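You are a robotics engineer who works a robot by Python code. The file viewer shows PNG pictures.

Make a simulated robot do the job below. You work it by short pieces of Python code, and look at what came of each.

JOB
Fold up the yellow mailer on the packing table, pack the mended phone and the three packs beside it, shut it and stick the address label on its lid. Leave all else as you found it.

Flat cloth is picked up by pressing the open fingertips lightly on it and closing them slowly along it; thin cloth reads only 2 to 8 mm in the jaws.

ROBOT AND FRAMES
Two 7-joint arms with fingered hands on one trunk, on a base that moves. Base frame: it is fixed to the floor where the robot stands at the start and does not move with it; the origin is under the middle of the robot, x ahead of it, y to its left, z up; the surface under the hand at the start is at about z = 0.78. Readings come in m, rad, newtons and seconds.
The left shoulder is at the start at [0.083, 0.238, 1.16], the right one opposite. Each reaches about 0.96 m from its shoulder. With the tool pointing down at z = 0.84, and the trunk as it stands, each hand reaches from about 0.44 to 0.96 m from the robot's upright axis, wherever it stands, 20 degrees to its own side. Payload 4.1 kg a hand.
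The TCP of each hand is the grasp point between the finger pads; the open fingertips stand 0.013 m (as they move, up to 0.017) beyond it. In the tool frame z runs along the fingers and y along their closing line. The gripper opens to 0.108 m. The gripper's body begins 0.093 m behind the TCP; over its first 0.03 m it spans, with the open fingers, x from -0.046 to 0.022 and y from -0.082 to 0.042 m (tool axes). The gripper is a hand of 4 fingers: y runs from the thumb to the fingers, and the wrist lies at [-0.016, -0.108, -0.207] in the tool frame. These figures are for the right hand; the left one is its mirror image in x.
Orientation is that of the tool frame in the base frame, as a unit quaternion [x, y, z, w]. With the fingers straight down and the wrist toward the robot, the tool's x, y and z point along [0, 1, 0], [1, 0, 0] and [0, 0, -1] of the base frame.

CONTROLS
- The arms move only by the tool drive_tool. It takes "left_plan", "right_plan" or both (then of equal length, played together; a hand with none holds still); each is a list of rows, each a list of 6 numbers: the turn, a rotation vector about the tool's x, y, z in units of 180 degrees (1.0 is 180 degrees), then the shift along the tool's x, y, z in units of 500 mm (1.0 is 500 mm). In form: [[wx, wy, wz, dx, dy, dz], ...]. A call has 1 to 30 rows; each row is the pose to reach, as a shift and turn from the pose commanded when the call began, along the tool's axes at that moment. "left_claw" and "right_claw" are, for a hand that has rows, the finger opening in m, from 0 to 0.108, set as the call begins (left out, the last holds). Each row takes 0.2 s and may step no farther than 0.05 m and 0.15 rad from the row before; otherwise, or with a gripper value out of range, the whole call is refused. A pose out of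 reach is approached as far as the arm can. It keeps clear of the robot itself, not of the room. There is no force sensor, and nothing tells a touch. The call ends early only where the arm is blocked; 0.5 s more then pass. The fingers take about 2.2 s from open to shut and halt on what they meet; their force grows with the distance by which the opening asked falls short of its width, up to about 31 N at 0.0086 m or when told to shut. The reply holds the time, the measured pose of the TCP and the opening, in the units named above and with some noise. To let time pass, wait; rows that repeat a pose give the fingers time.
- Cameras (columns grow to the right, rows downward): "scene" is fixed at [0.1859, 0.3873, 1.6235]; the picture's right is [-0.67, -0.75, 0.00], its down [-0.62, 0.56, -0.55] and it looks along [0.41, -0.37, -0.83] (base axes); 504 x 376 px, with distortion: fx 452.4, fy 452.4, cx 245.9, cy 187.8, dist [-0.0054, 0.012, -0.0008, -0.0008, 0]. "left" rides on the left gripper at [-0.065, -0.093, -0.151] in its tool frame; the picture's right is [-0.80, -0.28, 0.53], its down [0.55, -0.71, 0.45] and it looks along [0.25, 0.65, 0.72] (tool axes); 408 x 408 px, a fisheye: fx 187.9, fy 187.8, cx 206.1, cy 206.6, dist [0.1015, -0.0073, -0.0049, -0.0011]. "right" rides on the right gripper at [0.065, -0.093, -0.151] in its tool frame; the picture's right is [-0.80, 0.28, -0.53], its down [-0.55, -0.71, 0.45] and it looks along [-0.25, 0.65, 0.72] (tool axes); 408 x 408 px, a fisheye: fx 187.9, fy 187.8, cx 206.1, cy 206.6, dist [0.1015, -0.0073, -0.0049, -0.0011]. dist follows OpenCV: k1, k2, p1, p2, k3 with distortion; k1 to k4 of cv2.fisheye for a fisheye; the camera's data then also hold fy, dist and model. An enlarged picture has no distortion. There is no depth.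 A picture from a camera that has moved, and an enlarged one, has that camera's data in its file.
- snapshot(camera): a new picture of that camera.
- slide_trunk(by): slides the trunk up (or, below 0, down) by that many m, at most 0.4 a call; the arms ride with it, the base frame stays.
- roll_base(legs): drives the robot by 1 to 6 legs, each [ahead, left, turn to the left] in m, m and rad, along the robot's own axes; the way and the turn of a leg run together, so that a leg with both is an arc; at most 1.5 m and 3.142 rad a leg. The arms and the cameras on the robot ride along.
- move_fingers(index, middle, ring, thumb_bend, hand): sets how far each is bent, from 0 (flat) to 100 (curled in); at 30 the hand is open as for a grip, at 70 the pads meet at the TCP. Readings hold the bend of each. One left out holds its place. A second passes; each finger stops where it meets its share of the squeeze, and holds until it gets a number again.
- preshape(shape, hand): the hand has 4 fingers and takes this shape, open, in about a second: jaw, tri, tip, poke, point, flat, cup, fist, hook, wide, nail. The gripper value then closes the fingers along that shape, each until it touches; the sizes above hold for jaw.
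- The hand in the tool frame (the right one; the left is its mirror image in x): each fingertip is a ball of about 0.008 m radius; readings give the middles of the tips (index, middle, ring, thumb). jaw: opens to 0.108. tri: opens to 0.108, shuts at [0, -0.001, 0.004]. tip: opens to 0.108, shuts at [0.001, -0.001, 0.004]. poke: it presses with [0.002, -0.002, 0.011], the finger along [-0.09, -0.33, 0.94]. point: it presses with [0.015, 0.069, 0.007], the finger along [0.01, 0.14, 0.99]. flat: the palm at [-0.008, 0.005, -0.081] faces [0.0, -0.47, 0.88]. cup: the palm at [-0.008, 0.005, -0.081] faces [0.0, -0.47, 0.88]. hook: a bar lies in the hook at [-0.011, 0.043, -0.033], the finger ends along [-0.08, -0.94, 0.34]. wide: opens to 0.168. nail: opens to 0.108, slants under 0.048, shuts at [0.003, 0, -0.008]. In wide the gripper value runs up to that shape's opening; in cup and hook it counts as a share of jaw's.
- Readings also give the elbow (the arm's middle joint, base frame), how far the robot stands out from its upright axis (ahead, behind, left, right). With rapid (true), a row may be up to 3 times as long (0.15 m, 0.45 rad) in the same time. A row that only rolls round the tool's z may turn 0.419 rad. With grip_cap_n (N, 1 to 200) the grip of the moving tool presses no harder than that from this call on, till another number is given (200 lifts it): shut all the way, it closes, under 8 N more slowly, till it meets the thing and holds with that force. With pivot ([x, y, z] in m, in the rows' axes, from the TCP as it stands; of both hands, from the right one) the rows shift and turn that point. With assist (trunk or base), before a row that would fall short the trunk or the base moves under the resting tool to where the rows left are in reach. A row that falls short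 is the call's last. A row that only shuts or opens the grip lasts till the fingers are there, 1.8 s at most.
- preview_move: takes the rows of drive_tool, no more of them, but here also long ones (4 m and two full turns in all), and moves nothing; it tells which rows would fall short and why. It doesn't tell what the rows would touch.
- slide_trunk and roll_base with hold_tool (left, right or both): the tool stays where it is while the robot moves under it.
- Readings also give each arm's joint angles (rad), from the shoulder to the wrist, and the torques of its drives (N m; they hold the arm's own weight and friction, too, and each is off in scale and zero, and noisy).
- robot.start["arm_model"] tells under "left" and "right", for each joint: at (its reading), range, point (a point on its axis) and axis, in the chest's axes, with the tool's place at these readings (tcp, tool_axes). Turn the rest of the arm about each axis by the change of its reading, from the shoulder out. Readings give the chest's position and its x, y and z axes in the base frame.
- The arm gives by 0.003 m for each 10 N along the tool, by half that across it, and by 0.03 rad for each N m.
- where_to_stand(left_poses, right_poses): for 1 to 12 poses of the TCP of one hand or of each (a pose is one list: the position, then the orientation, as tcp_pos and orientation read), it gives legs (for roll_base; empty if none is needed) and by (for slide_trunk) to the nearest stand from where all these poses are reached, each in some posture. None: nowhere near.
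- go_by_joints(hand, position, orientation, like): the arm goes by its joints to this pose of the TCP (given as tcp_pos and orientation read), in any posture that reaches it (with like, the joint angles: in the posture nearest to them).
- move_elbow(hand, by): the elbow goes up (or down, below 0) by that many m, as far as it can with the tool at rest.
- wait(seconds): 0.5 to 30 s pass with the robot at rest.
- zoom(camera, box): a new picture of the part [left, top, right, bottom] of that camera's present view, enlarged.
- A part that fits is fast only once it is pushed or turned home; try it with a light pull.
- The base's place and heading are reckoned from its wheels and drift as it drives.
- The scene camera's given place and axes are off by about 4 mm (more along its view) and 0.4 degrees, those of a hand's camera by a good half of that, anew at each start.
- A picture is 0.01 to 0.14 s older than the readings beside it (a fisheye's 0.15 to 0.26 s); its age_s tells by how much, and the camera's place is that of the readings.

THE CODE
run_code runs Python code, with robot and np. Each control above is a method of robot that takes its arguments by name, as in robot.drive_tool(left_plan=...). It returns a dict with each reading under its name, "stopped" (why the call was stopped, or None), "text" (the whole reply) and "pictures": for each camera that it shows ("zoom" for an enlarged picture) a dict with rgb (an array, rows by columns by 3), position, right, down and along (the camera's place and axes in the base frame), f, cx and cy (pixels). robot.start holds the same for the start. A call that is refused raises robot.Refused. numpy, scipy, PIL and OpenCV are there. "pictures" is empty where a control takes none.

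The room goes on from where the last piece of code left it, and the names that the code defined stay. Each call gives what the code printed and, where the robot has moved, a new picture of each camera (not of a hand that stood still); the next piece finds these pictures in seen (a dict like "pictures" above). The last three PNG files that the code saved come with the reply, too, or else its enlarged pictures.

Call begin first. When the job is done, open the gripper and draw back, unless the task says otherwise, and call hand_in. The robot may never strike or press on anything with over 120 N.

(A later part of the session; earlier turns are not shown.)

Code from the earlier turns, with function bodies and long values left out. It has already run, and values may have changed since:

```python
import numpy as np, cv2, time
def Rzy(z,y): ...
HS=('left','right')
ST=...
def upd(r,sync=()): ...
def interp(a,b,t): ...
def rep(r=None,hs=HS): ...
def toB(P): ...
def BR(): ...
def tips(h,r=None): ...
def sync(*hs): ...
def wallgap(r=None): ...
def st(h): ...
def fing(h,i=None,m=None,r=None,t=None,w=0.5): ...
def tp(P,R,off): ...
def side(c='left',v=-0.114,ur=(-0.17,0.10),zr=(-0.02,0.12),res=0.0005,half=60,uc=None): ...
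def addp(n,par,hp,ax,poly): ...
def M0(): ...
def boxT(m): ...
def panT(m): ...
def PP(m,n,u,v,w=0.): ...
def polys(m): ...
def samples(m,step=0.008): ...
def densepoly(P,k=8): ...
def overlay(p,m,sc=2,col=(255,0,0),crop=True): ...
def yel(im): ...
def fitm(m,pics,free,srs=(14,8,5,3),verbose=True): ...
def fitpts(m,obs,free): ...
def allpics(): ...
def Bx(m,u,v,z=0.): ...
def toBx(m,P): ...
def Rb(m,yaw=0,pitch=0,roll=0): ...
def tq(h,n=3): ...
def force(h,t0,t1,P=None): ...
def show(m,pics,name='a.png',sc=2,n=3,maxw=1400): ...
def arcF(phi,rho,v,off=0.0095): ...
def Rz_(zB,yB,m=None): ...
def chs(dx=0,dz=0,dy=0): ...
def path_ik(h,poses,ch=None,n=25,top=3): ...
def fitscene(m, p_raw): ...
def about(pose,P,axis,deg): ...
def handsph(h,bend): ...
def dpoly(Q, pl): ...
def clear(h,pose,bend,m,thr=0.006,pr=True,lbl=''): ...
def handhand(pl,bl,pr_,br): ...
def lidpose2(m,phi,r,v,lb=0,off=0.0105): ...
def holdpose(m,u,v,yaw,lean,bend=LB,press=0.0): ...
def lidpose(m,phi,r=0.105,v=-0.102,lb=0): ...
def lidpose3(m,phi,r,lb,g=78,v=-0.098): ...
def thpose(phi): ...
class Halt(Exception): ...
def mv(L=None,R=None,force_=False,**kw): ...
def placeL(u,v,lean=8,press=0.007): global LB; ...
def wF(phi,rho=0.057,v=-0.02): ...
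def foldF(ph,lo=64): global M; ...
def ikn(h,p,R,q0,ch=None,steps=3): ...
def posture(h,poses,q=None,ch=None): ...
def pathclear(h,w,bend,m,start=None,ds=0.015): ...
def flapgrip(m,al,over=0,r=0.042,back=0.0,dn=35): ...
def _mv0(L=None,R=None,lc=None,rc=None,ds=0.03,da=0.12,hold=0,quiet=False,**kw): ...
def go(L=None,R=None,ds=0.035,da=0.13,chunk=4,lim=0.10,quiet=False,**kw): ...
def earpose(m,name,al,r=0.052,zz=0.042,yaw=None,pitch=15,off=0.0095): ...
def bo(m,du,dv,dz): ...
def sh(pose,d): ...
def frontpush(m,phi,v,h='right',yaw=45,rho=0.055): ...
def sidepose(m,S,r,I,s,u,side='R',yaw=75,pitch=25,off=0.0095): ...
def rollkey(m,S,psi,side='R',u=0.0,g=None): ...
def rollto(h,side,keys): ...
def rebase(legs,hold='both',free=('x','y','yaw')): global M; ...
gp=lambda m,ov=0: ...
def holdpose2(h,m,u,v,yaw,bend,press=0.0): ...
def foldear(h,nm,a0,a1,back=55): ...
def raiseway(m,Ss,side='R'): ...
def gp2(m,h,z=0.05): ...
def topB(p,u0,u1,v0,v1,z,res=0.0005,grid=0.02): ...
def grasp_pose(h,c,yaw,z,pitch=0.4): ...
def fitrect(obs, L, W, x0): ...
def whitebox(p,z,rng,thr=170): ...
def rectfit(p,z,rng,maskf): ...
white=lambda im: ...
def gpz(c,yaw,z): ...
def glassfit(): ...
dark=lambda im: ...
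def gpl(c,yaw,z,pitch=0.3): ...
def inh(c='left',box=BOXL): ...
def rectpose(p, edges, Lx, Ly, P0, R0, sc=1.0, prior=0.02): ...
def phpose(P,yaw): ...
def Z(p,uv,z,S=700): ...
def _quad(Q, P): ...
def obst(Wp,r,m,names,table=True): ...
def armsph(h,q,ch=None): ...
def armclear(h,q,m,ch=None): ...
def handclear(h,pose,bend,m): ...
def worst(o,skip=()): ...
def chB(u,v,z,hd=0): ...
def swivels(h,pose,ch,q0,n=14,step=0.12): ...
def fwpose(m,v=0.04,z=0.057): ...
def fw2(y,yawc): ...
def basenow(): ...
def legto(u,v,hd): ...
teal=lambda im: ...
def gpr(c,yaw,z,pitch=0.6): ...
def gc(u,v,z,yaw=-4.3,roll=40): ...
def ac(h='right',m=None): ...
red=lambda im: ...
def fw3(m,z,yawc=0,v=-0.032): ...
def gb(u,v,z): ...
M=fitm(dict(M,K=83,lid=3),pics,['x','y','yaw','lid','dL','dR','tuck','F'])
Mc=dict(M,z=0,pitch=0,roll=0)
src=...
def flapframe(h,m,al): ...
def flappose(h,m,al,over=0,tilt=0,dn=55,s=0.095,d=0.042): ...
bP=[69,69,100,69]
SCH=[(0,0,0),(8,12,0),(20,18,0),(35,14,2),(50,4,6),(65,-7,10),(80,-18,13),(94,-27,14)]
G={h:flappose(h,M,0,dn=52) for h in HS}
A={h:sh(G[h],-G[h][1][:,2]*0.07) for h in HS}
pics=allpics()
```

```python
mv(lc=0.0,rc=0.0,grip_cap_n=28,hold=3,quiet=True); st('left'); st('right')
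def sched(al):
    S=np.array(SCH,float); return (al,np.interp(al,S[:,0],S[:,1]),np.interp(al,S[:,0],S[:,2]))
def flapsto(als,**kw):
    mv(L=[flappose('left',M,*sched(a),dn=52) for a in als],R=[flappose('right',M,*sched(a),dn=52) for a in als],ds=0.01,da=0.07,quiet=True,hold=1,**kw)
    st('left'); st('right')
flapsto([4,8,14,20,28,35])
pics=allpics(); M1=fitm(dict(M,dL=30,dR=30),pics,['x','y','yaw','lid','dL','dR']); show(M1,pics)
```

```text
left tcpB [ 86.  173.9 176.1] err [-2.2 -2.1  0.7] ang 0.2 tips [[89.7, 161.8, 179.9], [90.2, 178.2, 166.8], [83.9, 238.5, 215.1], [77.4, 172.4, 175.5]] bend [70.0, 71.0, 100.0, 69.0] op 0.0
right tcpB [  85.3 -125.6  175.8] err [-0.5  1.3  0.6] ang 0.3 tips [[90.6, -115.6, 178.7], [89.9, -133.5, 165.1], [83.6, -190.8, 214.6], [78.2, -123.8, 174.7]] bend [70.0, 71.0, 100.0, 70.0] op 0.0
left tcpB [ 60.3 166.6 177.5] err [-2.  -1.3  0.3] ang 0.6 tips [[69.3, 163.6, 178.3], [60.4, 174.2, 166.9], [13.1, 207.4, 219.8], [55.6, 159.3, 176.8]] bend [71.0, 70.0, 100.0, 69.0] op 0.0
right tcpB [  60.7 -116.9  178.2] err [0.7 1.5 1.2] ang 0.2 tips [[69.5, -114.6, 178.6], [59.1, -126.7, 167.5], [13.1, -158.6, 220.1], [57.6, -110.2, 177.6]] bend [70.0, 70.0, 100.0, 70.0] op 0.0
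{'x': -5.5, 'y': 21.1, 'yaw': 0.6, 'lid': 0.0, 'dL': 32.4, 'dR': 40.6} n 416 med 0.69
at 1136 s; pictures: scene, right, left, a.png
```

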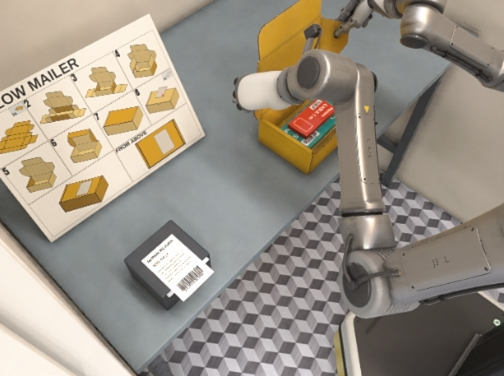

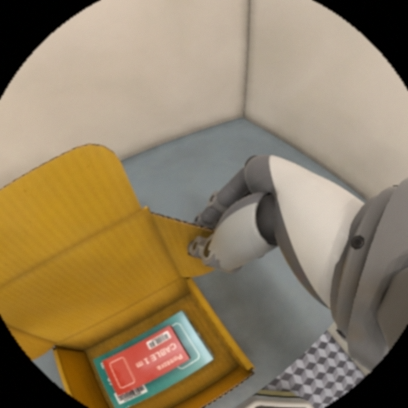

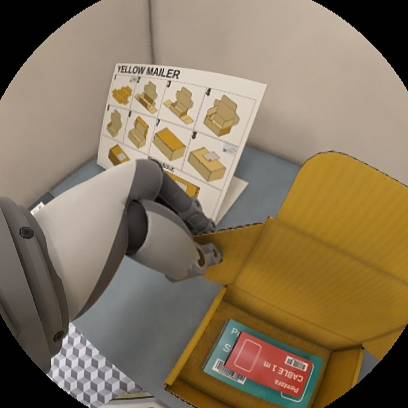

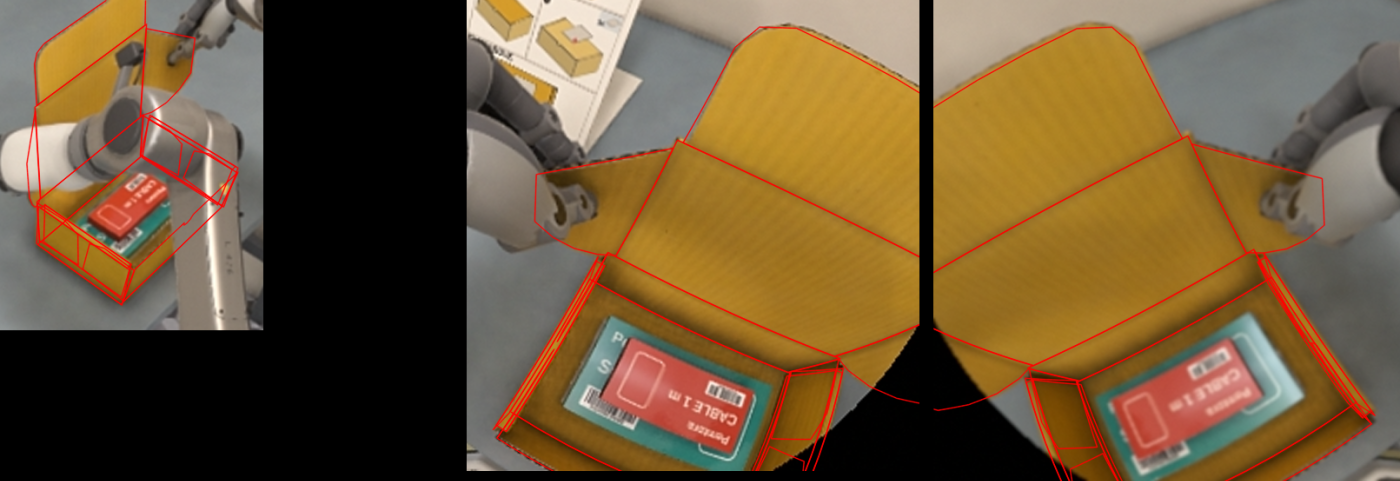

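```python
flapsto([43,50,58,68])
pics=allpics(); M1=fitm(dict(M1,dL=64,dR=72),pics,['x','y','yaw','lid','dL','dR','z']); show(M1,pics)
def flapang(h,m):
    # angle of the pinch point about the crease
    T=tips(h); P=(T[3]*2+T[0]+T[1])/4; O,es,ed,en=flapframe(h,m,0); w=P-O
    return round(np.degrees(np.arctan2(-w@en,w@ed)),1),round(np.hypot(w@en,w@ed),4),round(w@es,4)
print(flapang('left',M1),flapang('right',M1))
```

```text
left tcpB [ 46.9 152.6 179.7] err [-0.5  3.1  1.5] ang 0.5 tips [[57.2, 151.1, 180.7], [43.1, 157.4, 171.5], [-1.6, 192.3, 221.7], [43.9, 144.1, 178.9]] bend [70.0, 71.0, 100.0, 69.0] op 0.0
right tcpB [  45.7 -101.8  179.1] err [ 0.2 -2.   1.1] ang 1.0 tips [[57.9, -101.5, 180.3], [42.9, -108.9, 170.3], [-3.1, -142.1, 220.9], [43.2, -94.7, 179.3]] bend [70.0, 71.0, 100.0, 70.0] op 0.0
{'x': -7.3, 'y': 26.5, 'yaw': -0.5, 'lid': 0.1, 'dL': 65.5, 'dR': 64.3, 'z': 0.0} n 382 med 0.64
(np.float64(67.0), np.float64(0.0416), np.float64(0.0944)) (np.float64(62.5), np.float64(0.0409), np.float64(0.0946))
at 1138 s; pictures: scene, right, left, a.png
```

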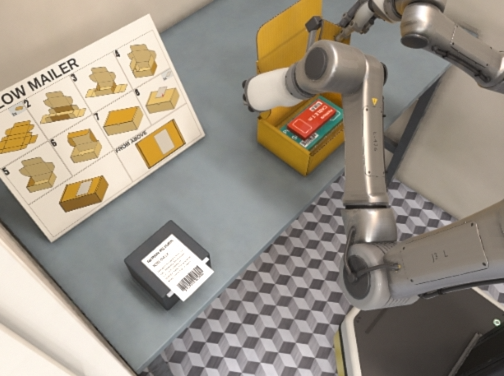

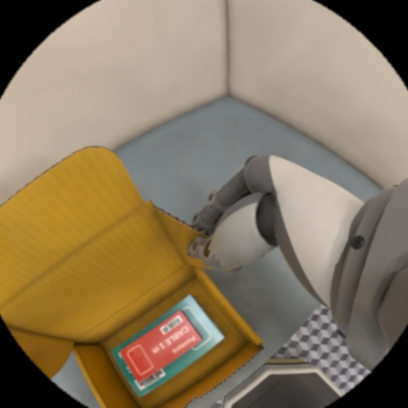

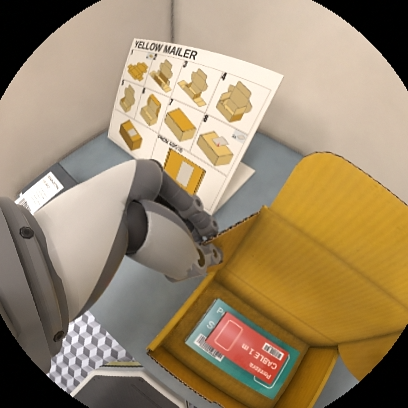

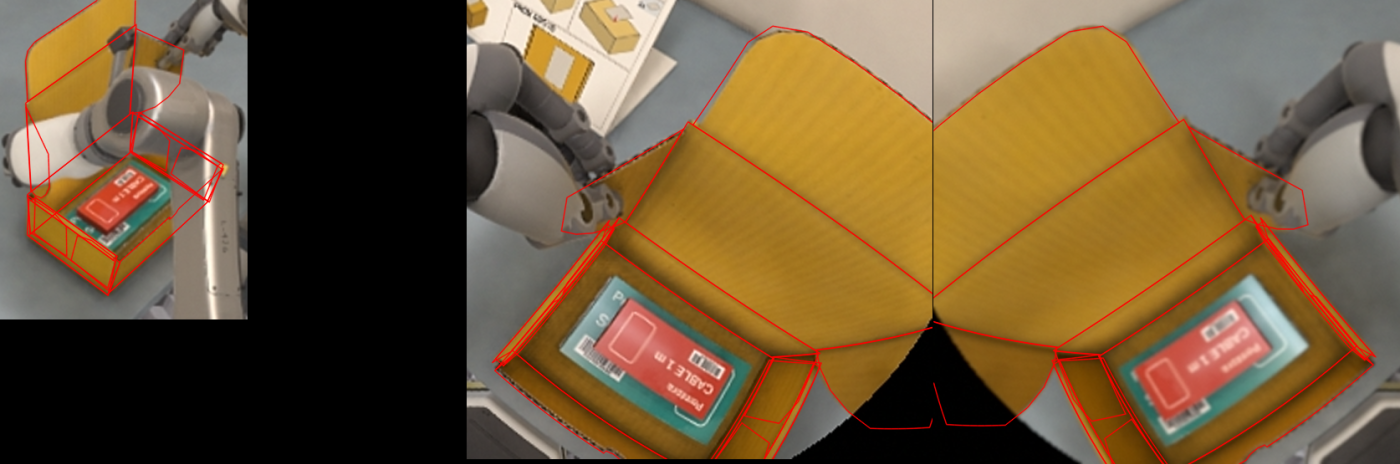

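```python
mv(lc=0.0,rc=0.0,grip_cap_n=12,hold=1,quiet=True)
flapsto([75,82,90,97]); rep()
pics=allpics(); M1=fitm(dict(M1,dL=92,dR=92),pics,['x','y','yaw','lid','dL','dR']); show(M1,pics)
print(flapang('left',M1),flapang('right',M1))
```

```text
left tcpB [ 43.4 134.8 181.6] err [-0.9  6.3  3.3] ang 1.4 tips [[57.6, 138.6, 179.1], [41.9, 141.3, 171.5], [-10.5, 166.5, 223.9], [41.0, 125.4, 181.3]] bend [66.0, 70.0, 100.0, 68.0] op 0.0014
right tcpB [ 42.5 -85.9 180.2] err [-0.1 -7.2  2. ] ang 1.7 tips [[56.1, -90.0, 179.2], [39.8, -92.7, 169.9], [-11.7, -118.4, 222.2], [41.1, -76.6, 180.4]] bend [67.0, 70.0, 100.0, 68.0] op 0.0023
left p [ 0.6543 -0.1159  0.9616] err_mm [-1.5  6.2  3.3] ang 1.4 open 0.0014 q [ 0.39  0.2  -0.64  1.94 -0.21 -1.74  2.05] elb [0.26 0.03 0.97]
right p [ 0.6723 -0.3359  0.9602] err_mm [ 0.5 -7.2  2. ] ang 1.7 open 0.0023 q [ 0.39  0.21 -0.63  1.94 -0.2  -1.74  2.05] elb [ 0.31 -0.54  0.97]
{'x': -6.7, 'y': 28.2, 'yaw': -0.7, 'lid': -0.4, 'dL': 89.7, 'dR': 87.1} n 374 med 0.66
(np.float64(92.4), np.float64(0.0416), np.float64(0.0947)) (np.float64(83.7), np.float64(0.0398), np.float64(0.0942))
at 1141 s; pictures: scene, right, left, a.png
```

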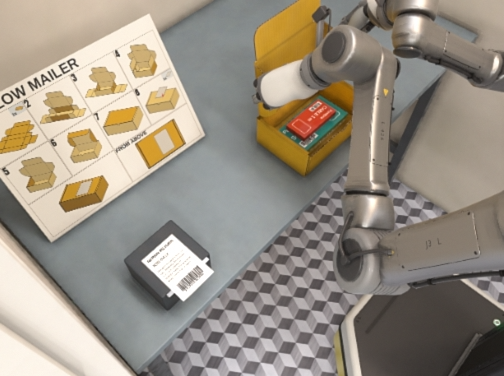

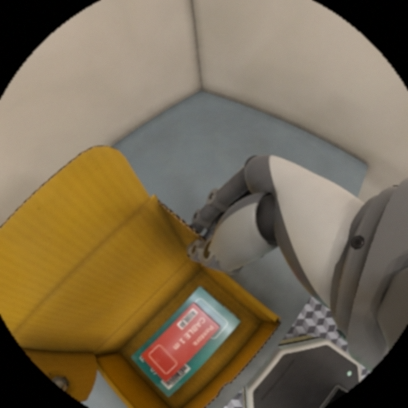

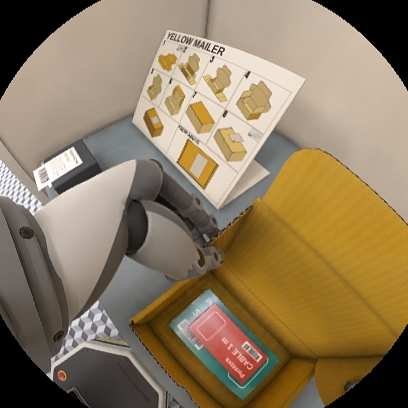

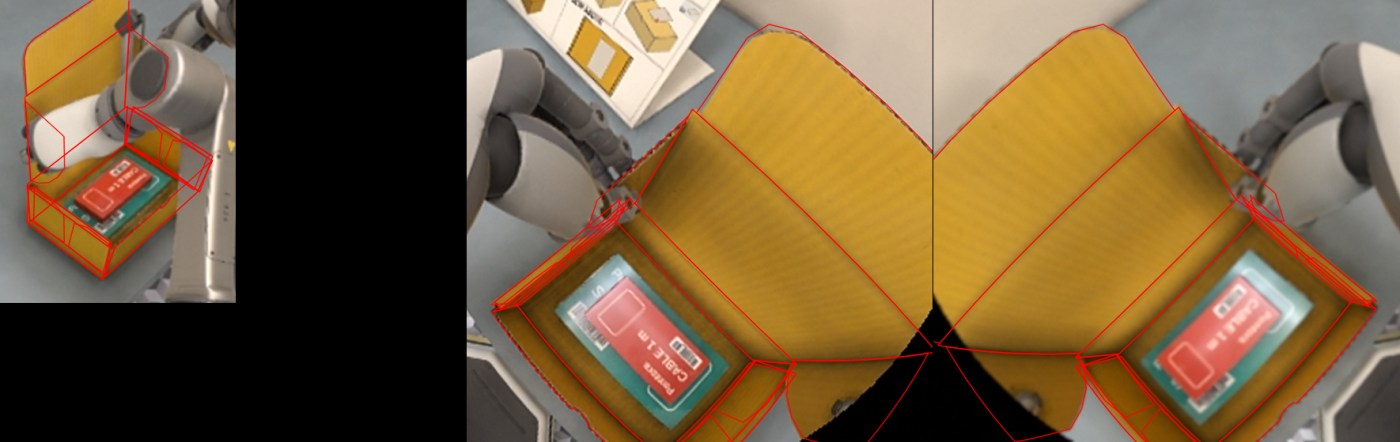

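```python
SCH=[(0,0,0),(8,12,0),(20,18,0),(35,14,2),(50,4,6),(65,-7,10),(80,-18,13),(94,-27,14),(110,-41,14)]
flapsto([102,107])
pics=allpics(); M1=fitm(dict(M1,dL=96,dR=95),pics,['x','y','yaw','lid','dL','dR'])
print(flapang('left',M1),flapang('right',M1))
flapsto([95,85,75,65,56])
mv(lc=0.035,rc=0.035,hold=4,quiet=True)
G={h:ST.cmd[h] for h in HS}
mv(L=sh(G['left'],-G['left'][1][:,2]*0.06),R=sh(G['right'],-G['right'][1][:,2]*0.06),ds=0.015,quiet=True)
pics=allpics(); M=fitm(dict(M1,dL=55,dR=55),pics,['x','y','yaw','lid','dL','dR','tuck']); show(M,pics); Mc=dict(M,z=0,pitch=0,roll=0)
```

```text
left tcpB [ 44.2 129.1 181.2] err [-1.6  7.8  3. ] ang 2.3 tips [[60.9, 136.0, 179.2], [44.1, 138.5, 170.8], [-9.0, 161.1, 224.2], [42.0, 121.0, 180.6]] bend [62.0, 67.0, 100.0, 67.0] op 0.0017
right tcpB [ 44.4 -81.2 180.6] err [ 0.2 -9.6  2.5] ang 2.5 tips [[60.2, -87.5, 178.6], [43.4, -90.2, 168.8], [-9.6, -114.1, 222.5], [43.6, -73.4, 180.7]] bend [63.0, 68.0, 100.0, 71.0] op 0.0016
{'x': -4.6, 'y': 28.7, 'yaw': -0.6, 'lid': -0.2, 'dL': 99.2, 'dR': 90.6} n 382 med 0.55
(np.float64(98.2), np.float64(0.0417), np.float64(0.0943)) (np.float64(86.8), np.float64(0.0385), np.float64(0.0941))
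left tcpB [ 49.9 154.7 179. ] err [-1.7 -2.4  1.1] ang 0.4 tips [[64.8, 154.7, 179.5], [48.6, 161.4, 169.0], [1.7, 194.8, 221.0], [46.1, 147.7, 178.5]] bend [67.0, 70.0, 100.0, 69.0] op 0.0002
right tcpB [  48.6 -107.1  178.2] err [-0.9  0.3  0.5] ang 0.3 tips [[62.0, -107.1, 179.0], [48.8, -115.7, 169.0], [0.4, -148.1, 220.1], [46.2, -100.9, 177.8]] bend [68.0, 70.0, 100.0, 71.0] op 0.0008
{'x': -4.3, 'y': 27.5, 'yaw': -0.9, 'lid': -0.7, 'dL': 61.7, 'dR': 54.5, 'tuck': 1.0} n 521 med 0.9
at 1147 s; pictures: scene, right, left, a.png
```

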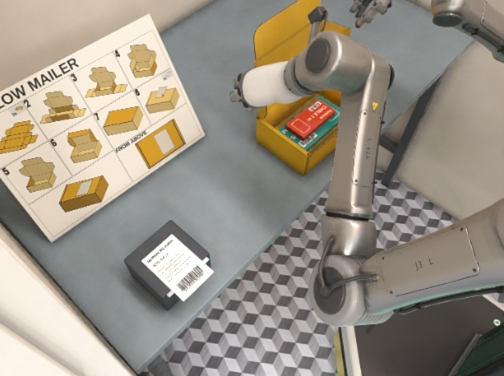

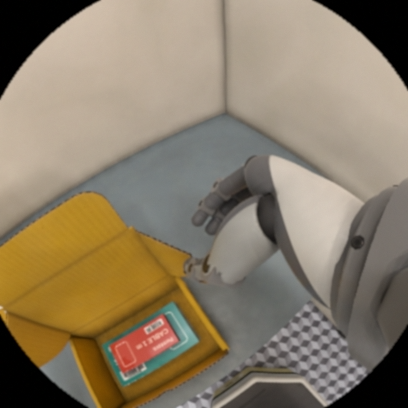

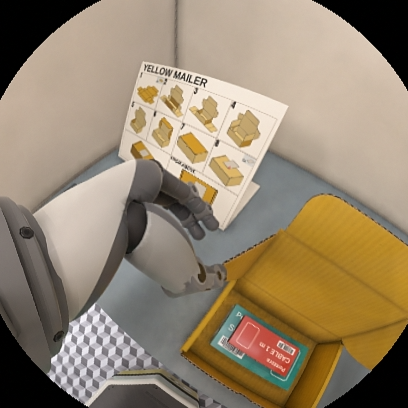

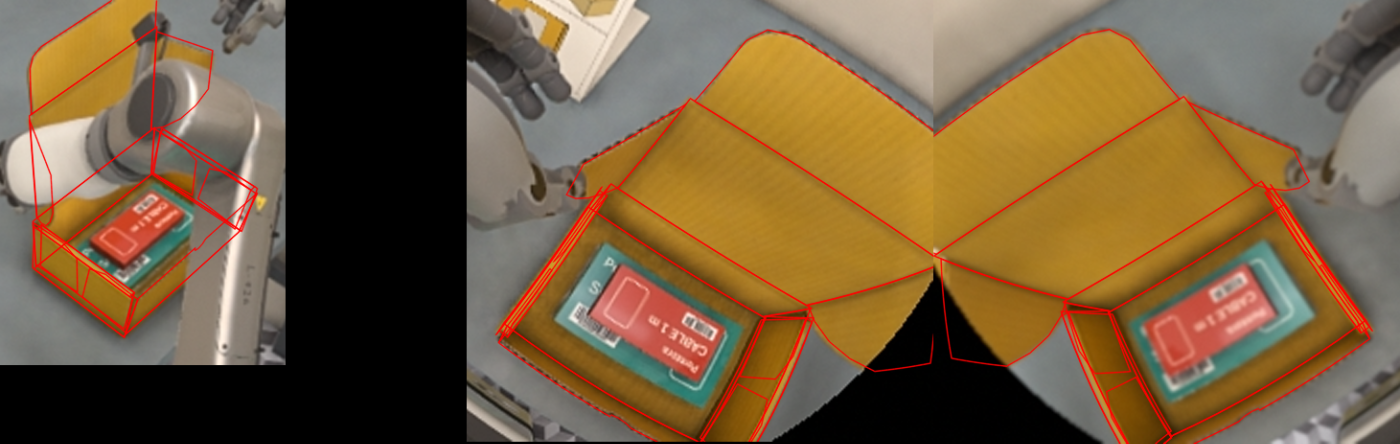

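```python
src='''
def tuckframe(m,th):
    R,t=panT(dict(m,tuck=th))['tuck']
    return R@np.array([0.294,0,0])+t, R[:,1], R[:,0], -R[:,2]   # origin, e_v, e_d, outer normal
def tuckpose(h,m,th,over=0,tilt=0,dn=40,v=0.076,d=0.043):
    sg=1 if h=='left' else -1; O,ev,ed,en=tuckframe(m,th); P=O+ev*sg*v+ed*d
    _,ev,ed,en=tuckframe(m,th+over); z=-np.cos(np.radians(dn))*ev*sg-np.sin(np.radians(dn))*ed; t=np.radians(tilt)
    return tp(P,Rzy(z*np.cos(t)-en*np.sin(t),en),[0,0,0.004])
'''
open('h16.py','w').write(src); exec(src)
TS=[(0,0,0),(8,11,0),(20,16,0),(35,12,0),(50,3,3),(65,-7,6),(80,-17,8),(95,-27,8),(110,-38,8)]
for dn in (40,50):
  for s in TS:
    a,b=tuckpose('left',M,*s,dn=dn),tuckpose('right',M,*s,dn=dn); mm=dict(M,tuck=s[0])
    wr=toB(b[0]+b[1]@np.array([-.016,-.108,-.207]))
    print(dn,s,handhand(a,bP,b,bP),wr.round(3),clear('right',b,bP,mm,thr=0.012,pr=False),[k for k in clear('left',a,bP,mm,thr=0.012,pr=False).items() if 'tuck' not in k[0]])
  for h in HS:
    W=[tuckpose(h,M,*s,dn=dn) for s in TS]; A=sh(W[0],-W[0][1][:,2]*0.06); print(posture(h,[interp(ST.cmd[h],A,t) for t in (0.25,0.5,0.75,1)]+W))
```

```text
40 (0, 0, 0) ('iT', 'iT', 124) [ 0.003 -0.221  0.4  ] {'tuck:iM': 10, 'tuck:iT': 0, 'tuck:mM': 10, 'tuck:mT': 0, 'tuck:tM': 5, 'tuck:tT': -1} []
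40 (8, 11, 0) ('iT', 'iT', 124) [-0.042 -0.22   0.363] {'tuck:iM': 6, 'tuck:iT': -2, 'tuck:mM': 9, 'tuck:mT': 1, 'tuck:tM': 7, 'tuck:tT': -1} []
40 (20, 16, 0) ('iT', 'iT', 124) [-0.074 -0.22   0.319] {'tuck:iM': 5, 'tuck:iT': -2, 'tuck:mM': 9, 'tuck:mT': 2, 'tuck:tM': 8, 'tuck:tT': -1} []
40 (35, 12, 0) ('iT', 'iT', 124) [-0.092 -0.219  0.285] {'tuck:iM': 6, 'tuck:iT': -2, 'tuck:mM': 9, 'tuck:mT': 1, 'tuck:tM': 7, 'tuck:tT': -1} []
40 (50, 3, 3) ('iT', 'iT', 124) [-0.098 -0.223  0.272] {'tuck:iM': 10, 'tuck:iT': -1, 'tuck:mM': 11, 'tuck:mT': 0, 'tuck:tM': 4, 'tuck:tT': -1} []
40 (65, -7, 6) ('iT', 'iT', 123) [-0.101 -0.227  0.26 ] {'tuck:iT': 1, 'tuck:mM': 11, 'tuck:mT': -1, 'tuck:tM': 0, 'tuck:tT': -1} []
40 (80, -17, 8) ('iT', 'iT', 122) [-0.104 -0.229  0.244] {'tuck:iT': 1, 'tuck:mM': 11, 'tuck:mT': -3, 'tuck:tM': -4, 'tuck:tT': -4} []
40 (95, -27, 8) ('iT', 'iT', 122) [-0.106 -0.229  0.219] {'tuck:iT': 2, 'tuck:mM': 9, 'tuck:mT': -5, 'tuck:tM': -7, 'tuck:tT': -7} []
40 (110, -38, 8) ('iT', 'iT', 122) [-0.104 -0.229  0.197] {'tuck:iT': 2, 'tuck:mM': 7, 'tuck:mT': -8, 'tuck:tM': -11, 'tuck:tT': -11, 'dR:rM': 5, 'dR:rT': 5} [('dL:rM', 3), ('dL:rT', 3)]
{'err': 0.0002, 'mg': 0.38, 'j': 4, 'q4max': 2.13, 'q4min': 1.84, 'wr': 0.52, 'gap': 0.13, 'qend': [0.28, 0.65, -0.73, 1.85, 1.01, 0.2, -0.02]}
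{'err': 0.0002, 'mg': 0.38, 'j': 4, 'q4max': 2.14, 'q4min': 1.85, 'wr': 0.52, 'gap': 0.12, 'qend': [0.24, 0.61, -0.68, 1.85, 0.89, 0.16, 0.06]}
50 (0, 0, 0) ('iT', 'iT', 122) [ 0.006 -0.197  0.428] {'tuck:iM': 10, 'tuck:iT': 0, 'tuck:mM': 10, 'tuck:mT': 0, 'tuck:tM': 4, 'tuck:tT': -1} []
50 (8, 11, 0) ('iT', 'iT', 122) [-0.048 -0.196  0.39 ] {'tuck:iM': 6, 'tuck:iT': -1, 'tuck:mM': 9, 'tuck:mT': 1, 'tuck:tM': 8, 'tuck:tT': 0} []
50 (20, 16, 0) ('iT', 'iT', 122) [-0.087 -0.195  0.344] {'tuck:iM': 4, 'tuck:iT': -2, 'tuck:mM': 8, 'tuck:mT': 1, 'tuck:tM': 9, 'tuck:tT': -1} []
50 (35, 12, 0) ('iT', 'iT', 122) [-0.11  -0.195  0.306] {'tuck:iM': 6, 'tuck:iT': -2, 'tuck:mM': 9, 'tuck:mT': 1, 'tuck:tM': 8, 'tuck:tT': -1} []
50 (50, 3, 3) ('iT', 'iT', 122) [-0.118 -0.198  0.291] {'tuck:iM': 10, 'tuck:iT': 0, 'tuck:mM': 10, 'tuck:mT': 0, 'tuck:tM': 4, 'tuck:tT': -1} []
50 (65, -7, 6) ('iT', 'iT', 121) [-0.124 -0.201  0.278] {'tuck:iT': 0, 'tuck:mM': 12, 'tuck:mT': -1, 'tuck:tM': 0, 'tuck:tT': -1} []
50 (80, -17, 8) ('iT', 'iT', 121) [-0.128 -0.203  0.26 ] {'tuck:iT': 1, 'tuck:mM': 12, 'tuck:mT': -3, 'tuck:tM': -5, 'tuck:tT': -5} []
50 (95, -27, 8) ('iT', 'iT', 121) [-0.131 -0.203  0.233] {'tuck:iT': 1, 'tuck:mM': 10, 'tuck:mT': -5, 'tuck:tM': -9, 'tuck:tT': -9} []
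50 (110, -38, 8) ('iT', 'iT', 121) [-0.13  -0.203  0.21 ] {'tuck:iT': 1, 'tuck:mM': 9, 'tuck:mT': -7, 'tuck:tM': -10, 'tuck:tT': -10} [('dL:rM', 9), ('dL:rT', 9)]
{'err': 0.0002, 'mg': 0.37, 'j': 4, 'q4max': 2.14, 'q4min': 1.82, 'wr': 0.51, 'gap': 0.19, 'qend': [0.12, 0.37, -0.52, 1.82, 0.17, 0.01, 0.49]}
{'err': 0.0001, 'mg': 0.37, 'j': 4, 'q4max': 2.14, 'q4min': 1.82, 'wr': 0.5, 'gap': 0.16, 'qend': [0.1, 0.35, -0.51, 1.82, 0.1, 0.01, 0.53]}
at 1147 s; pictures: none, as the robot has not moved
```

```python
TS=[(0,0,0),(8,11,0),(20,16,0),(35,12,0),(50,4,2),(65,-4,3),(80,-12,3),(95,-20,3),(110,-30,3)]
def tsch(al):
    S=np.array(TS,float); return (al,np.interp(al,S[:,0],S[:,1]),np.interp(al,S[:,0],S[:,2]))
G={h:tuckpose(h,M,0.5,dn=44) for h in HS}; A={h:sh(G[h],-G[h][1][:,2]*0.065) for h in HS}
U={h:sh(ST.cmd[h],BR()@np.array([0,0.02*(1 if h=='left' else -1),0.04])) for h in HS}
for h in HS: print(pathclear(h,[U[h],A[h]],[56,56,95,56],Mc))
go(L=[U['left'],A['left']],R=[U['right'],A['right']],chunk=3,lc=0.038,rc=0.038,grip_cap_n=24)
pics=allpics(); M=fitm(M,pics,['x','y','yaw','lid','dL','dR','tuck']); Mc=dict(M,z=0,pitch=0,roll=0)
G={h:tuckpose(h,M,M['tuck'],dn=44) for h in HS}
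go(L=G['left'],R=G['right'],ds=0.015,chunk=3); mv(L=G['left'],R=G['right'],hold=1,quiet=True); st('left'); st('right')
pics=allpics(); show(M,pics)
```

```text
(31, 'tuck:iT')
(31, 'tuck:iT')
left p [ 0.7162 -0.0951  1.0931] err_mm [ 0.9 -0.9  0.2] ang 0.2 open 0.0387 q [ 0.61  0.57 -0.31  1.9   0.96 -1.27  1.06] elb [0.33 0.17 1.07]
right p [ 0.7336 -0.3458  1.0936] err_mm [ 0.8 -1.   0.9] ang 0.3 open 0.0391 q [ 0.59  0.57 -0.3   1.92  0.93 -1.28  1.09] elb [ 0.39 -0.66  1.07]
wallgap {'left': 0.162, 'right': 0.143}
{'x': -5.0, 'y': 27.3, 'yaw': -1.3, 'lid': -0.4, 'dL': 61.3, 'dR': 54.9, 'tuck': -2.6} n 747 med 0.46
left p [ 0.7146 -0.1448  1.0492] err_mm [-0.5 -2.9  1.4] ang 0.4 open 0.0387 q [ 0.6   0.48 -0.39  1.86  0.86 -1.24  1.09] elb [0.33 0.13 1.05]
right p [ 0.7239 -0.2986  1.0489] err_mm [-1.2  0.7  1.2] ang 0.1 open 0.0391 q [ 0.58  0.48 -0.39  1.88  0.83 -1.25  1.13] elb [ 0.39 -0.63  1.05]
wallgap {'left': 0.196, 'right': 0.173}
left tcpB [101.1 101.  269.3] err [-0.6 -2.7  1.5] ang 0.4 tips [[128.0, 91.1, 269.1], [126.3, 103.1, 254.6], [99.6, 162.9, 293.0], [73.4, 101.5, 269.7]] bend [56.0, 56.0, 95.0, 55.0] op 0.0387
right tcpB [ 98.3 -53.  268.4] err [0.1 1.  0.7] ang 0.1 tips [[126.2, -44.0, 268.1], [122.6, -57.6, 255.4], [92.7, -113.9, 291.1], [71.3, -52.0, 269.1]] bend [56.0, 56.0, 95.0, 55.0] op 0.0391
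at 1155 s; pictures: scene, right, left, a.png
```

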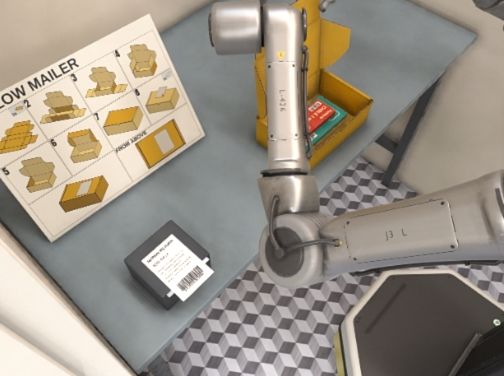

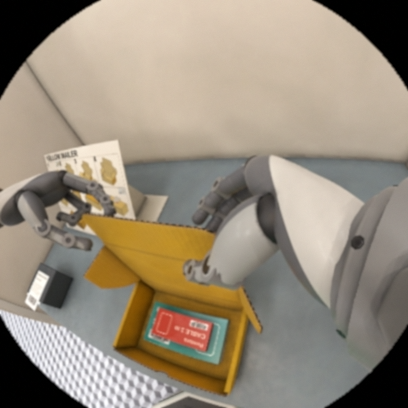

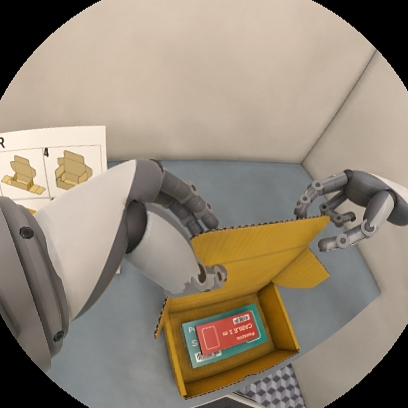

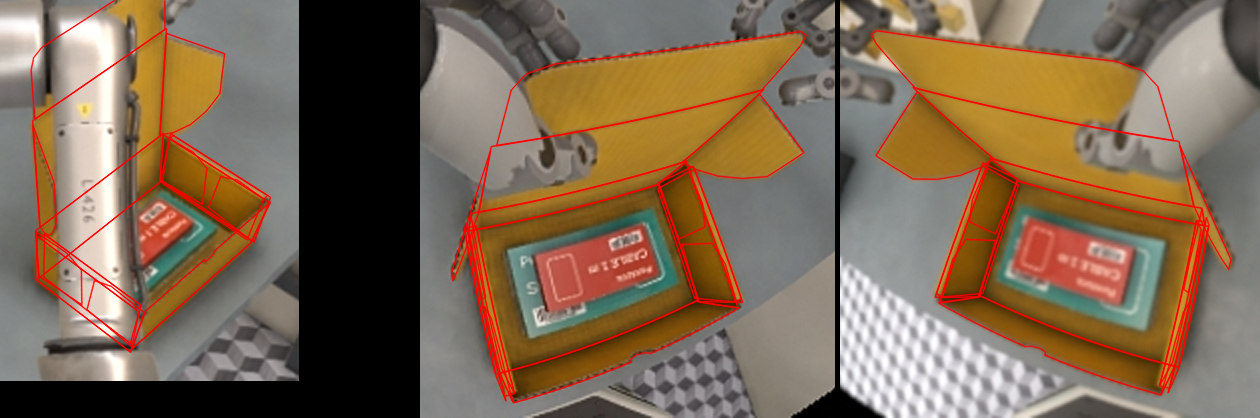

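```python
mv(lc=0.0,rc=0.0,grip_cap_n=26,hold=3,quiet=True); st('left'); st('right')
def tuckto(als,**kw):
    mv(L=[tuckpose('left',M,*tsch(a),dn=44) for a in als],R=[tuckpose('right',M,*tsch(a),dn=44) for a in als],ds=0.01,da=0.07,quiet=True,hold=1,**kw)
    st('left'); st('right')
tuckto([2,8,14,20,28,35])
pics=allpics(); M1=fitm(dict(M,tuck=30),pics,['x','y','yaw','lid','tuck','pitch']); show(M1,pics)
```

```text
left tcpB [101.1 100.3 269.3] err [-0.6 -3.4  1.5] ang 0.3 tips [[106.5, 91.2, 272.0], [105.8, 103.7, 260.1], [103.2, 170.1, 299.6], [93.0, 98.8, 269.2]] bend [71.0, 71.0, 100.0, 70.0] op 0.0
right tcpB [ 98.4 -53.  268. ] err [0.2 1.  0.3] ang 0.1 tips [[99.9, -42.0, 275.2], [99.0, -57.3, 257.8], [95.4, -122.1, 297.6], [86.9, -50.0, 268.3]] bend [71.0, 71.0, 100.0, 68.0] op 0.0
left tcpB [ 71.2 102.5 265.1] err [-0.9 -1.9  2.6] ang 0.2 tips [[75.6, 92.6, 272.9], [81.8, 108.1, 259.0], [49.8, 172.8, 285.0], [67.3, 101.0, 261.0]] bend [68.0, 71.0, 100.0, 70.0] op 0.0
right tcpB [ 68.1 -52.  267.2] err [-0.6  1.4  4.8] ang 0.3 tips [[70.7, -42.7, 273.7], [76.2, -56.4, 261.2], [43.4, -121.7, 286.9], [62.8, -49.8, 260.7]] bend [70.0, 71.0, 100.0, 68.0] op 0.0
{'x': 0.0, 'y': 27.6, 'yaw': -1.9, 'lid': 4.6, 'tuck': 23.1, 'pitch': -0.6} n 471 med 0.71
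at 1162 s; pictures: scene, right, left, a.png
```

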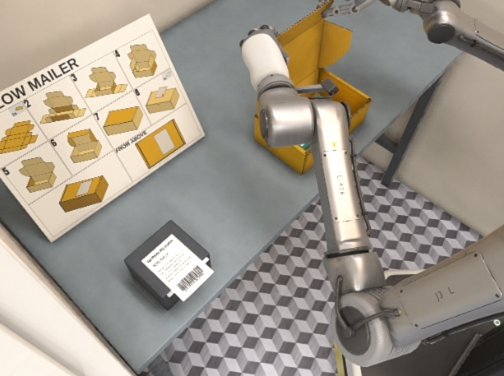

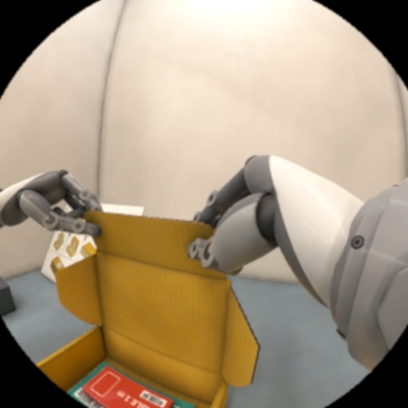

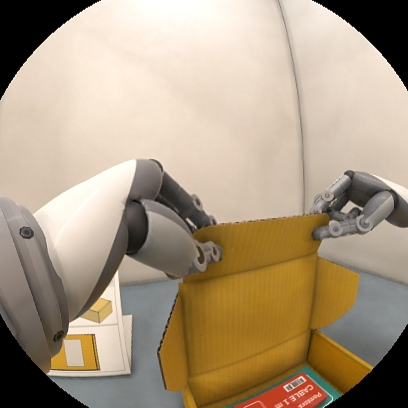

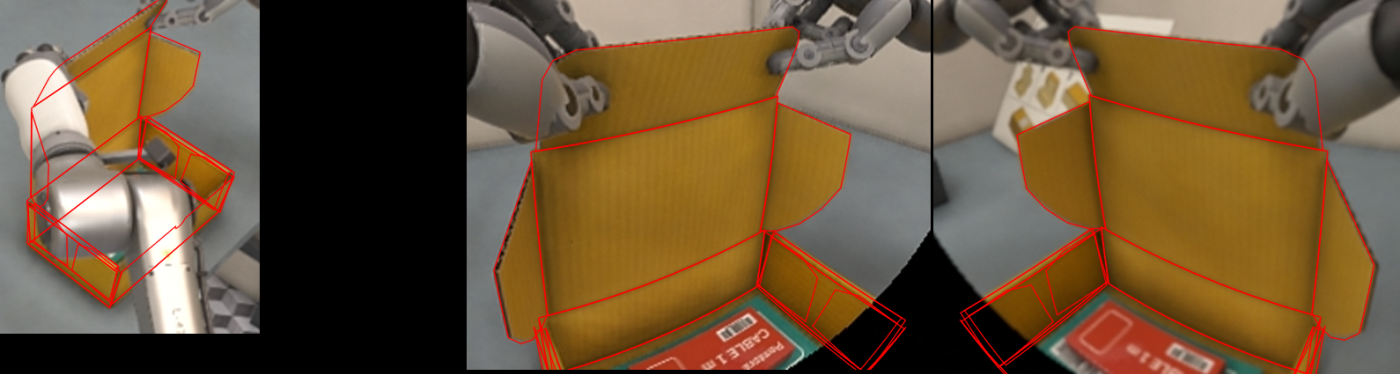

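```python
TS=[(0,0,0),(8,11,0),(20,16,0),(35,12,0),(50,7,0),(65,-1,2),(80,-11,3),(95,-21,3),(110,-32,3),(125,-44,3)]
tuckto([42,50,58,65])
pics=allpics(); M1=fitm(dict(M1,tuck=55),pics,['x','y','yaw','lid','tuck','pitch']); show(M1,pics)
def tuckang(h,m):
    T=tips(h); P=(T[3]*2+T[0]+T[1])/4; O,ev,ed,en=tuckframe(m,0); w=P-O
    return round(float(np.degrees(np.arctan2(-w@en,w@ed))),1),round(float(np.hypot(w@en,w@ed)),4)
print(tuckang('left',M1),tuckang('right',M1)); print(wallgap())
```

```text
left tcpB [ 54.  103.2 251.1] err [-1.5 -1.6  4.4] ang 0.3 tips [[53.9, 92.8, 257.7], [67.0, 107.9, 248.9], [28.9, 173.6, 265.5], [50.7, 100.4, 244.8]] bend [70.0, 71.0, 100.0, 70.0] op 0.0
right tcpB [ 50.9 -51.6 251.2] err [-1.2  1.4  4.6] ang 0.4 tips [[51.2, -43.4, 256.0], [60.8, -55.9, 249.1], [22.3, -121.2, 265.3], [47.5, -49.7, 243.5]] bend [71.0, 71.0, 100.0, 68.0] op 0.0
{'x': -0.1, 'y': 26.6, 'yaw': -2.0, 'lid': 4.5, 'tuck': 56.2, 'pitch': 0.1} n 428 med 0.49
(55.8, 0.0451) (55.7, 0.0433)
{'left': 0.198, 'right': 0.185}
at 1164 s; pictures: scene, right, left, a.png
```

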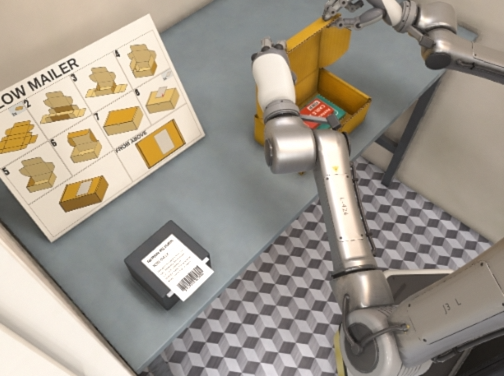

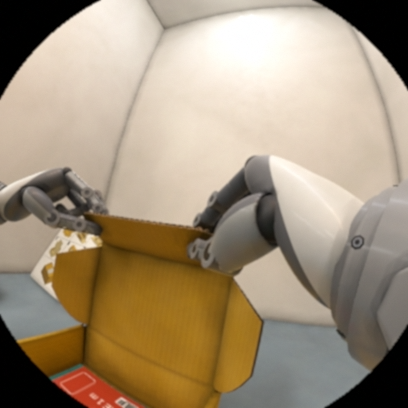

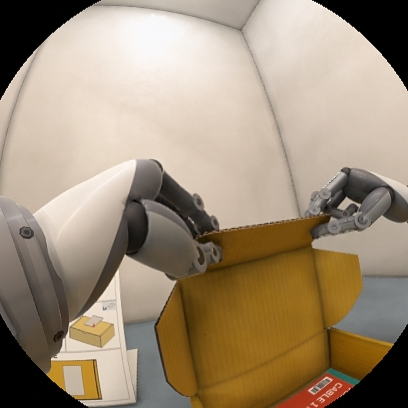

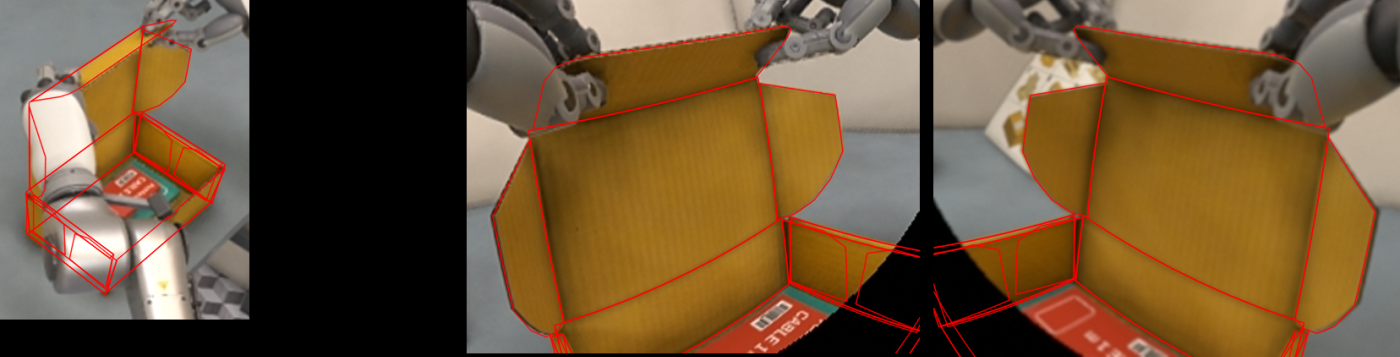

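```python
mv(lc=0.0,rc=0.0,grip_cap_n=16,hold=1,quiet=True)
tuckto([72,80,88])
pics=allpics(); M1=fitm(dict(M1,tuck=78),pics,['x','y','yaw','lid','tuck']); print(tuckang('left',M1),tuckang('right',M1),wallgap())
if M1['lid']>12 or M1['tuck']>92: raise Halt('check')
tuckto([95,103])
pics=allpics(); M1=fitm(dict(M1,tuck=92),pics,['x','y','yaw','lid','tuck']); print(tuckang('left',M1),tuckang('right',M1),wallgap()); show(M1,pics); rep()
```

```text
left tcpB [ 47.4 102.7 232.6] err [-2.  -2.1  2.3] ang 0.3 tips [[41.2, 91.6, 237.8], [57.1, 105.1, 234.5], [21.2, 173.2, 244.3], [43.9, 100.0, 222.9]] bend [71.0, 70.0, 100.0, 70.0] op 0.0
right tcpB [ 45.5 -52.4 234.3] err [-0.5  0.5  4.1] ang 0.7 tips [[42.4, -44.5, 236.8], [54.8, -54.9, 235.2], [15.5, -121.8, 245.9], [40.8, -49.1, 223.9]] bend [71.0, 71.0, 100.0, 67.0] op 0.0001
{'x': -1.4, 'y': 27.7, 'yaw': -1.3, 'lid': 3.9, 'tuck': 82.9} n 442 med 0.53
(83.4, 0.0447) (82.4, 0.0433) {'left': 0.19, 'right': 0.183}
left tcpB [ 46.9 103.  223.5] err [-2.3 -1.9  4.6] ang 1.3 tips [[41.1, 92.4, 227.8], [59.3, 105.5, 227.0], [19.8, 173.6, 232.3], [45.1, 100.0, 215.0]] bend [71.0, 69.0, 100.0, 70.0] op 0.0
right tcpB [ 45.  -52.1 224.5] err [-0.7  0.7  5.7] ang 1.3 tips [[42.8, -43.3, 228.9], [59.7, -57.1, 228.5], [14.0, -121.6, 233.2], [42.9, -49.5, 214.5]] bend [71.0, 67.0, 100.0, 67.0] op 0.0016
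{'x': -0.4, 'y': 27.3, 'yaw': -1.9, 'lid': 3.9, 'tuck': 93.7} n 451 med 0.62
(94.1, 0.0448) (93.5, 0.0404) {'left': 0.194, 'right': 0.185}
left p [ 0.6605 -0.1473  1.0035] err_mm [-2.1 -2.1  4.6] ang 1.3 open 0.0 q [ 0.16  0.44 -0.61  1.73  0.36  0.33  0.36] elb [0.17 0.12 0.97]
right p [ 0.6719 -0.302   1.0045] err_mm [-0.7  0.6  5.7] ang 1.3 open 0.0016 q [ 0.13  0.39 -0.56  1.74  0.26  0.3   0.4 ] elb [ 0.22 -0.63  0.96]
at 1168 s; pictures: scene, right, left, a.png
```

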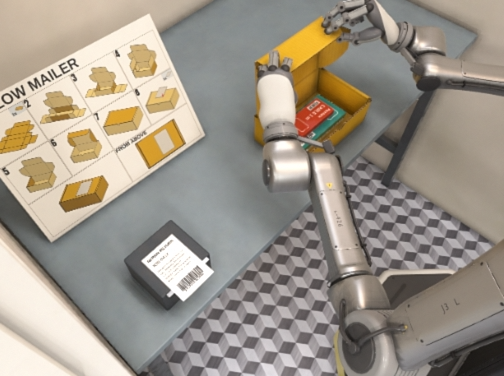

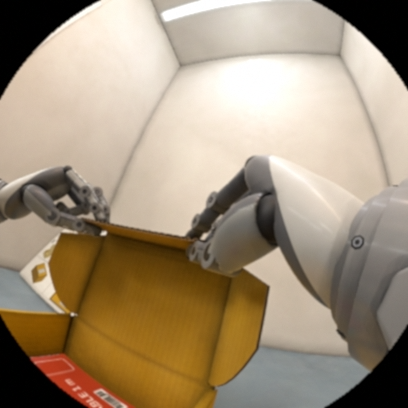

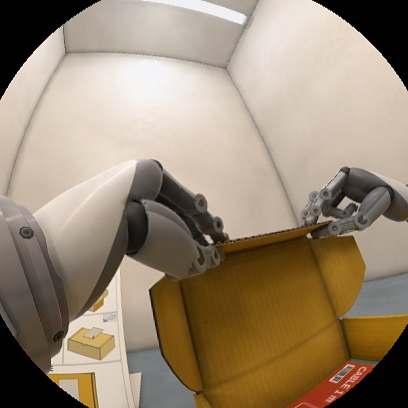

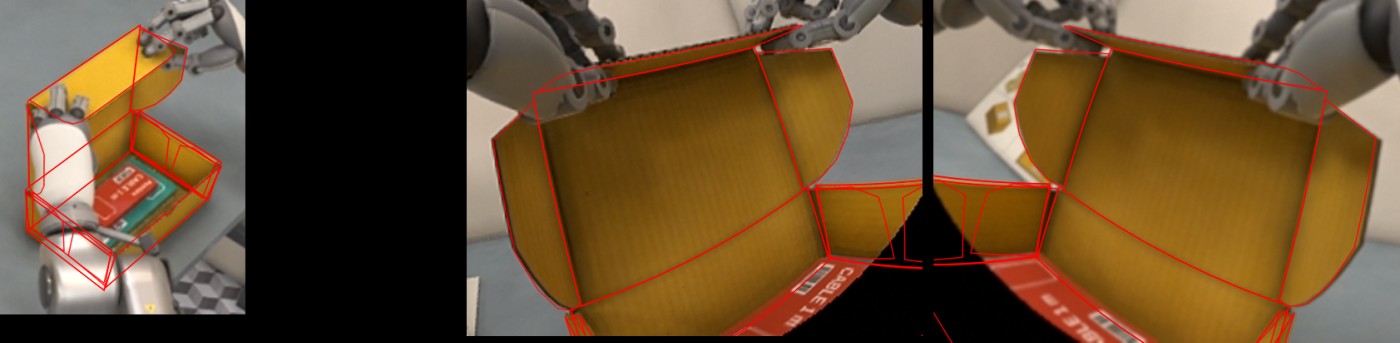

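```python
def lidto(ds_,th):
    f=lambda h,dl: tuckpose(h,dict(M,lid=M['lid']+dl),th,tsch(th)[1]-0.6*dl,3,dn=44)
    mv(L=[f('left',d) for d in ds_],R=[f('right',d) for d in ds_],ds=0.01,da=0.07,quiet=True,hold=1); st('left'); st('right')
lidto([3,6,10],98)
pics=allpics(); M1=fitm(dict(M1,lid=12,tuck=88),pics,['x','y','yaw','lid','tuck']); print(tuckang('left',M1),tuckang('right',M1),wallgap())
if M1['lid']<8: raise Halt('lid did not follow')
lidto([14,18],98)
pics=allpics(); M1=fitm(dict(M1,lid=20),pics,['x','y','yaw','lid','tuck']); print(tuckang('left',M1),tuckang('right',M1),wallgap()); show(M1,pics)
```

```text
left tcpB [ 21.4 105.  220.6] err [-3.2 -0.5  4.8] ang 1.5 tips [[18.8, 96.4, 225.1], [32.6, 105.8, 225.9], [-6.0, 175.6, 227.8], [20.1, 101.9, 212.1]] bend [71.0, 68.0, 100.0, 70.0] op 0.0
right tcpB [ 18.4 -51.5 222.3] err [-2.8  0.8  6.6] ang 1.0 tips [[15.7, -44.2, 225.7], [31.9, -54.1, 227.6], [-12.5, -121.1, 229.9], [16.5, -48.8, 211.0]] bend [71.0, 68.0, 100.0, 67.0] op 0.0013
{'x': -1.8, 'y': 27.8, 'yaw': -1.2, 'lid': 13.4, 'tuck': 87.5} n 515 med 0.58
(87.0, 0.0435) (86.9, 0.0432) {'left': 0.187, 'right': 0.18}
left tcpB [  3.8 104.8 212.5] err [-2.5 -1.1  5.3] ang 1.7 tips [[0.6, 95.4, 218.0], [16.0, 105.8, 221.1], [-23.8, 175.5, 218.0], [3.1, 102.5, 204.6]] bend [70.0, 67.0, 100.0, 70.0] op 0.0
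right tcpB [  1.6 -52.6 214.4] err [-1.2 -0.8  7.3] ang 0.9 tips [[-1.1, -43.5, 217.6], [11.5, -52.6, 220.1], [-30.0, -122.1, 220.3], [0.1, -50.7, 204.8]] bend [71.0, 68.0, 100.0, 68.0] op 0.0008
{'x': -2.1, 'y': 27.6, 'yaw': -1.3, 'lid': 20.7, 'tuck': 84.3} n 526 med 0.65
(84.4, 0.0428) (84.7, 0.0424) {'left': 0.184, 'right': 0.184}
at 1171 s; pictures: scene, right, left, a.png
```

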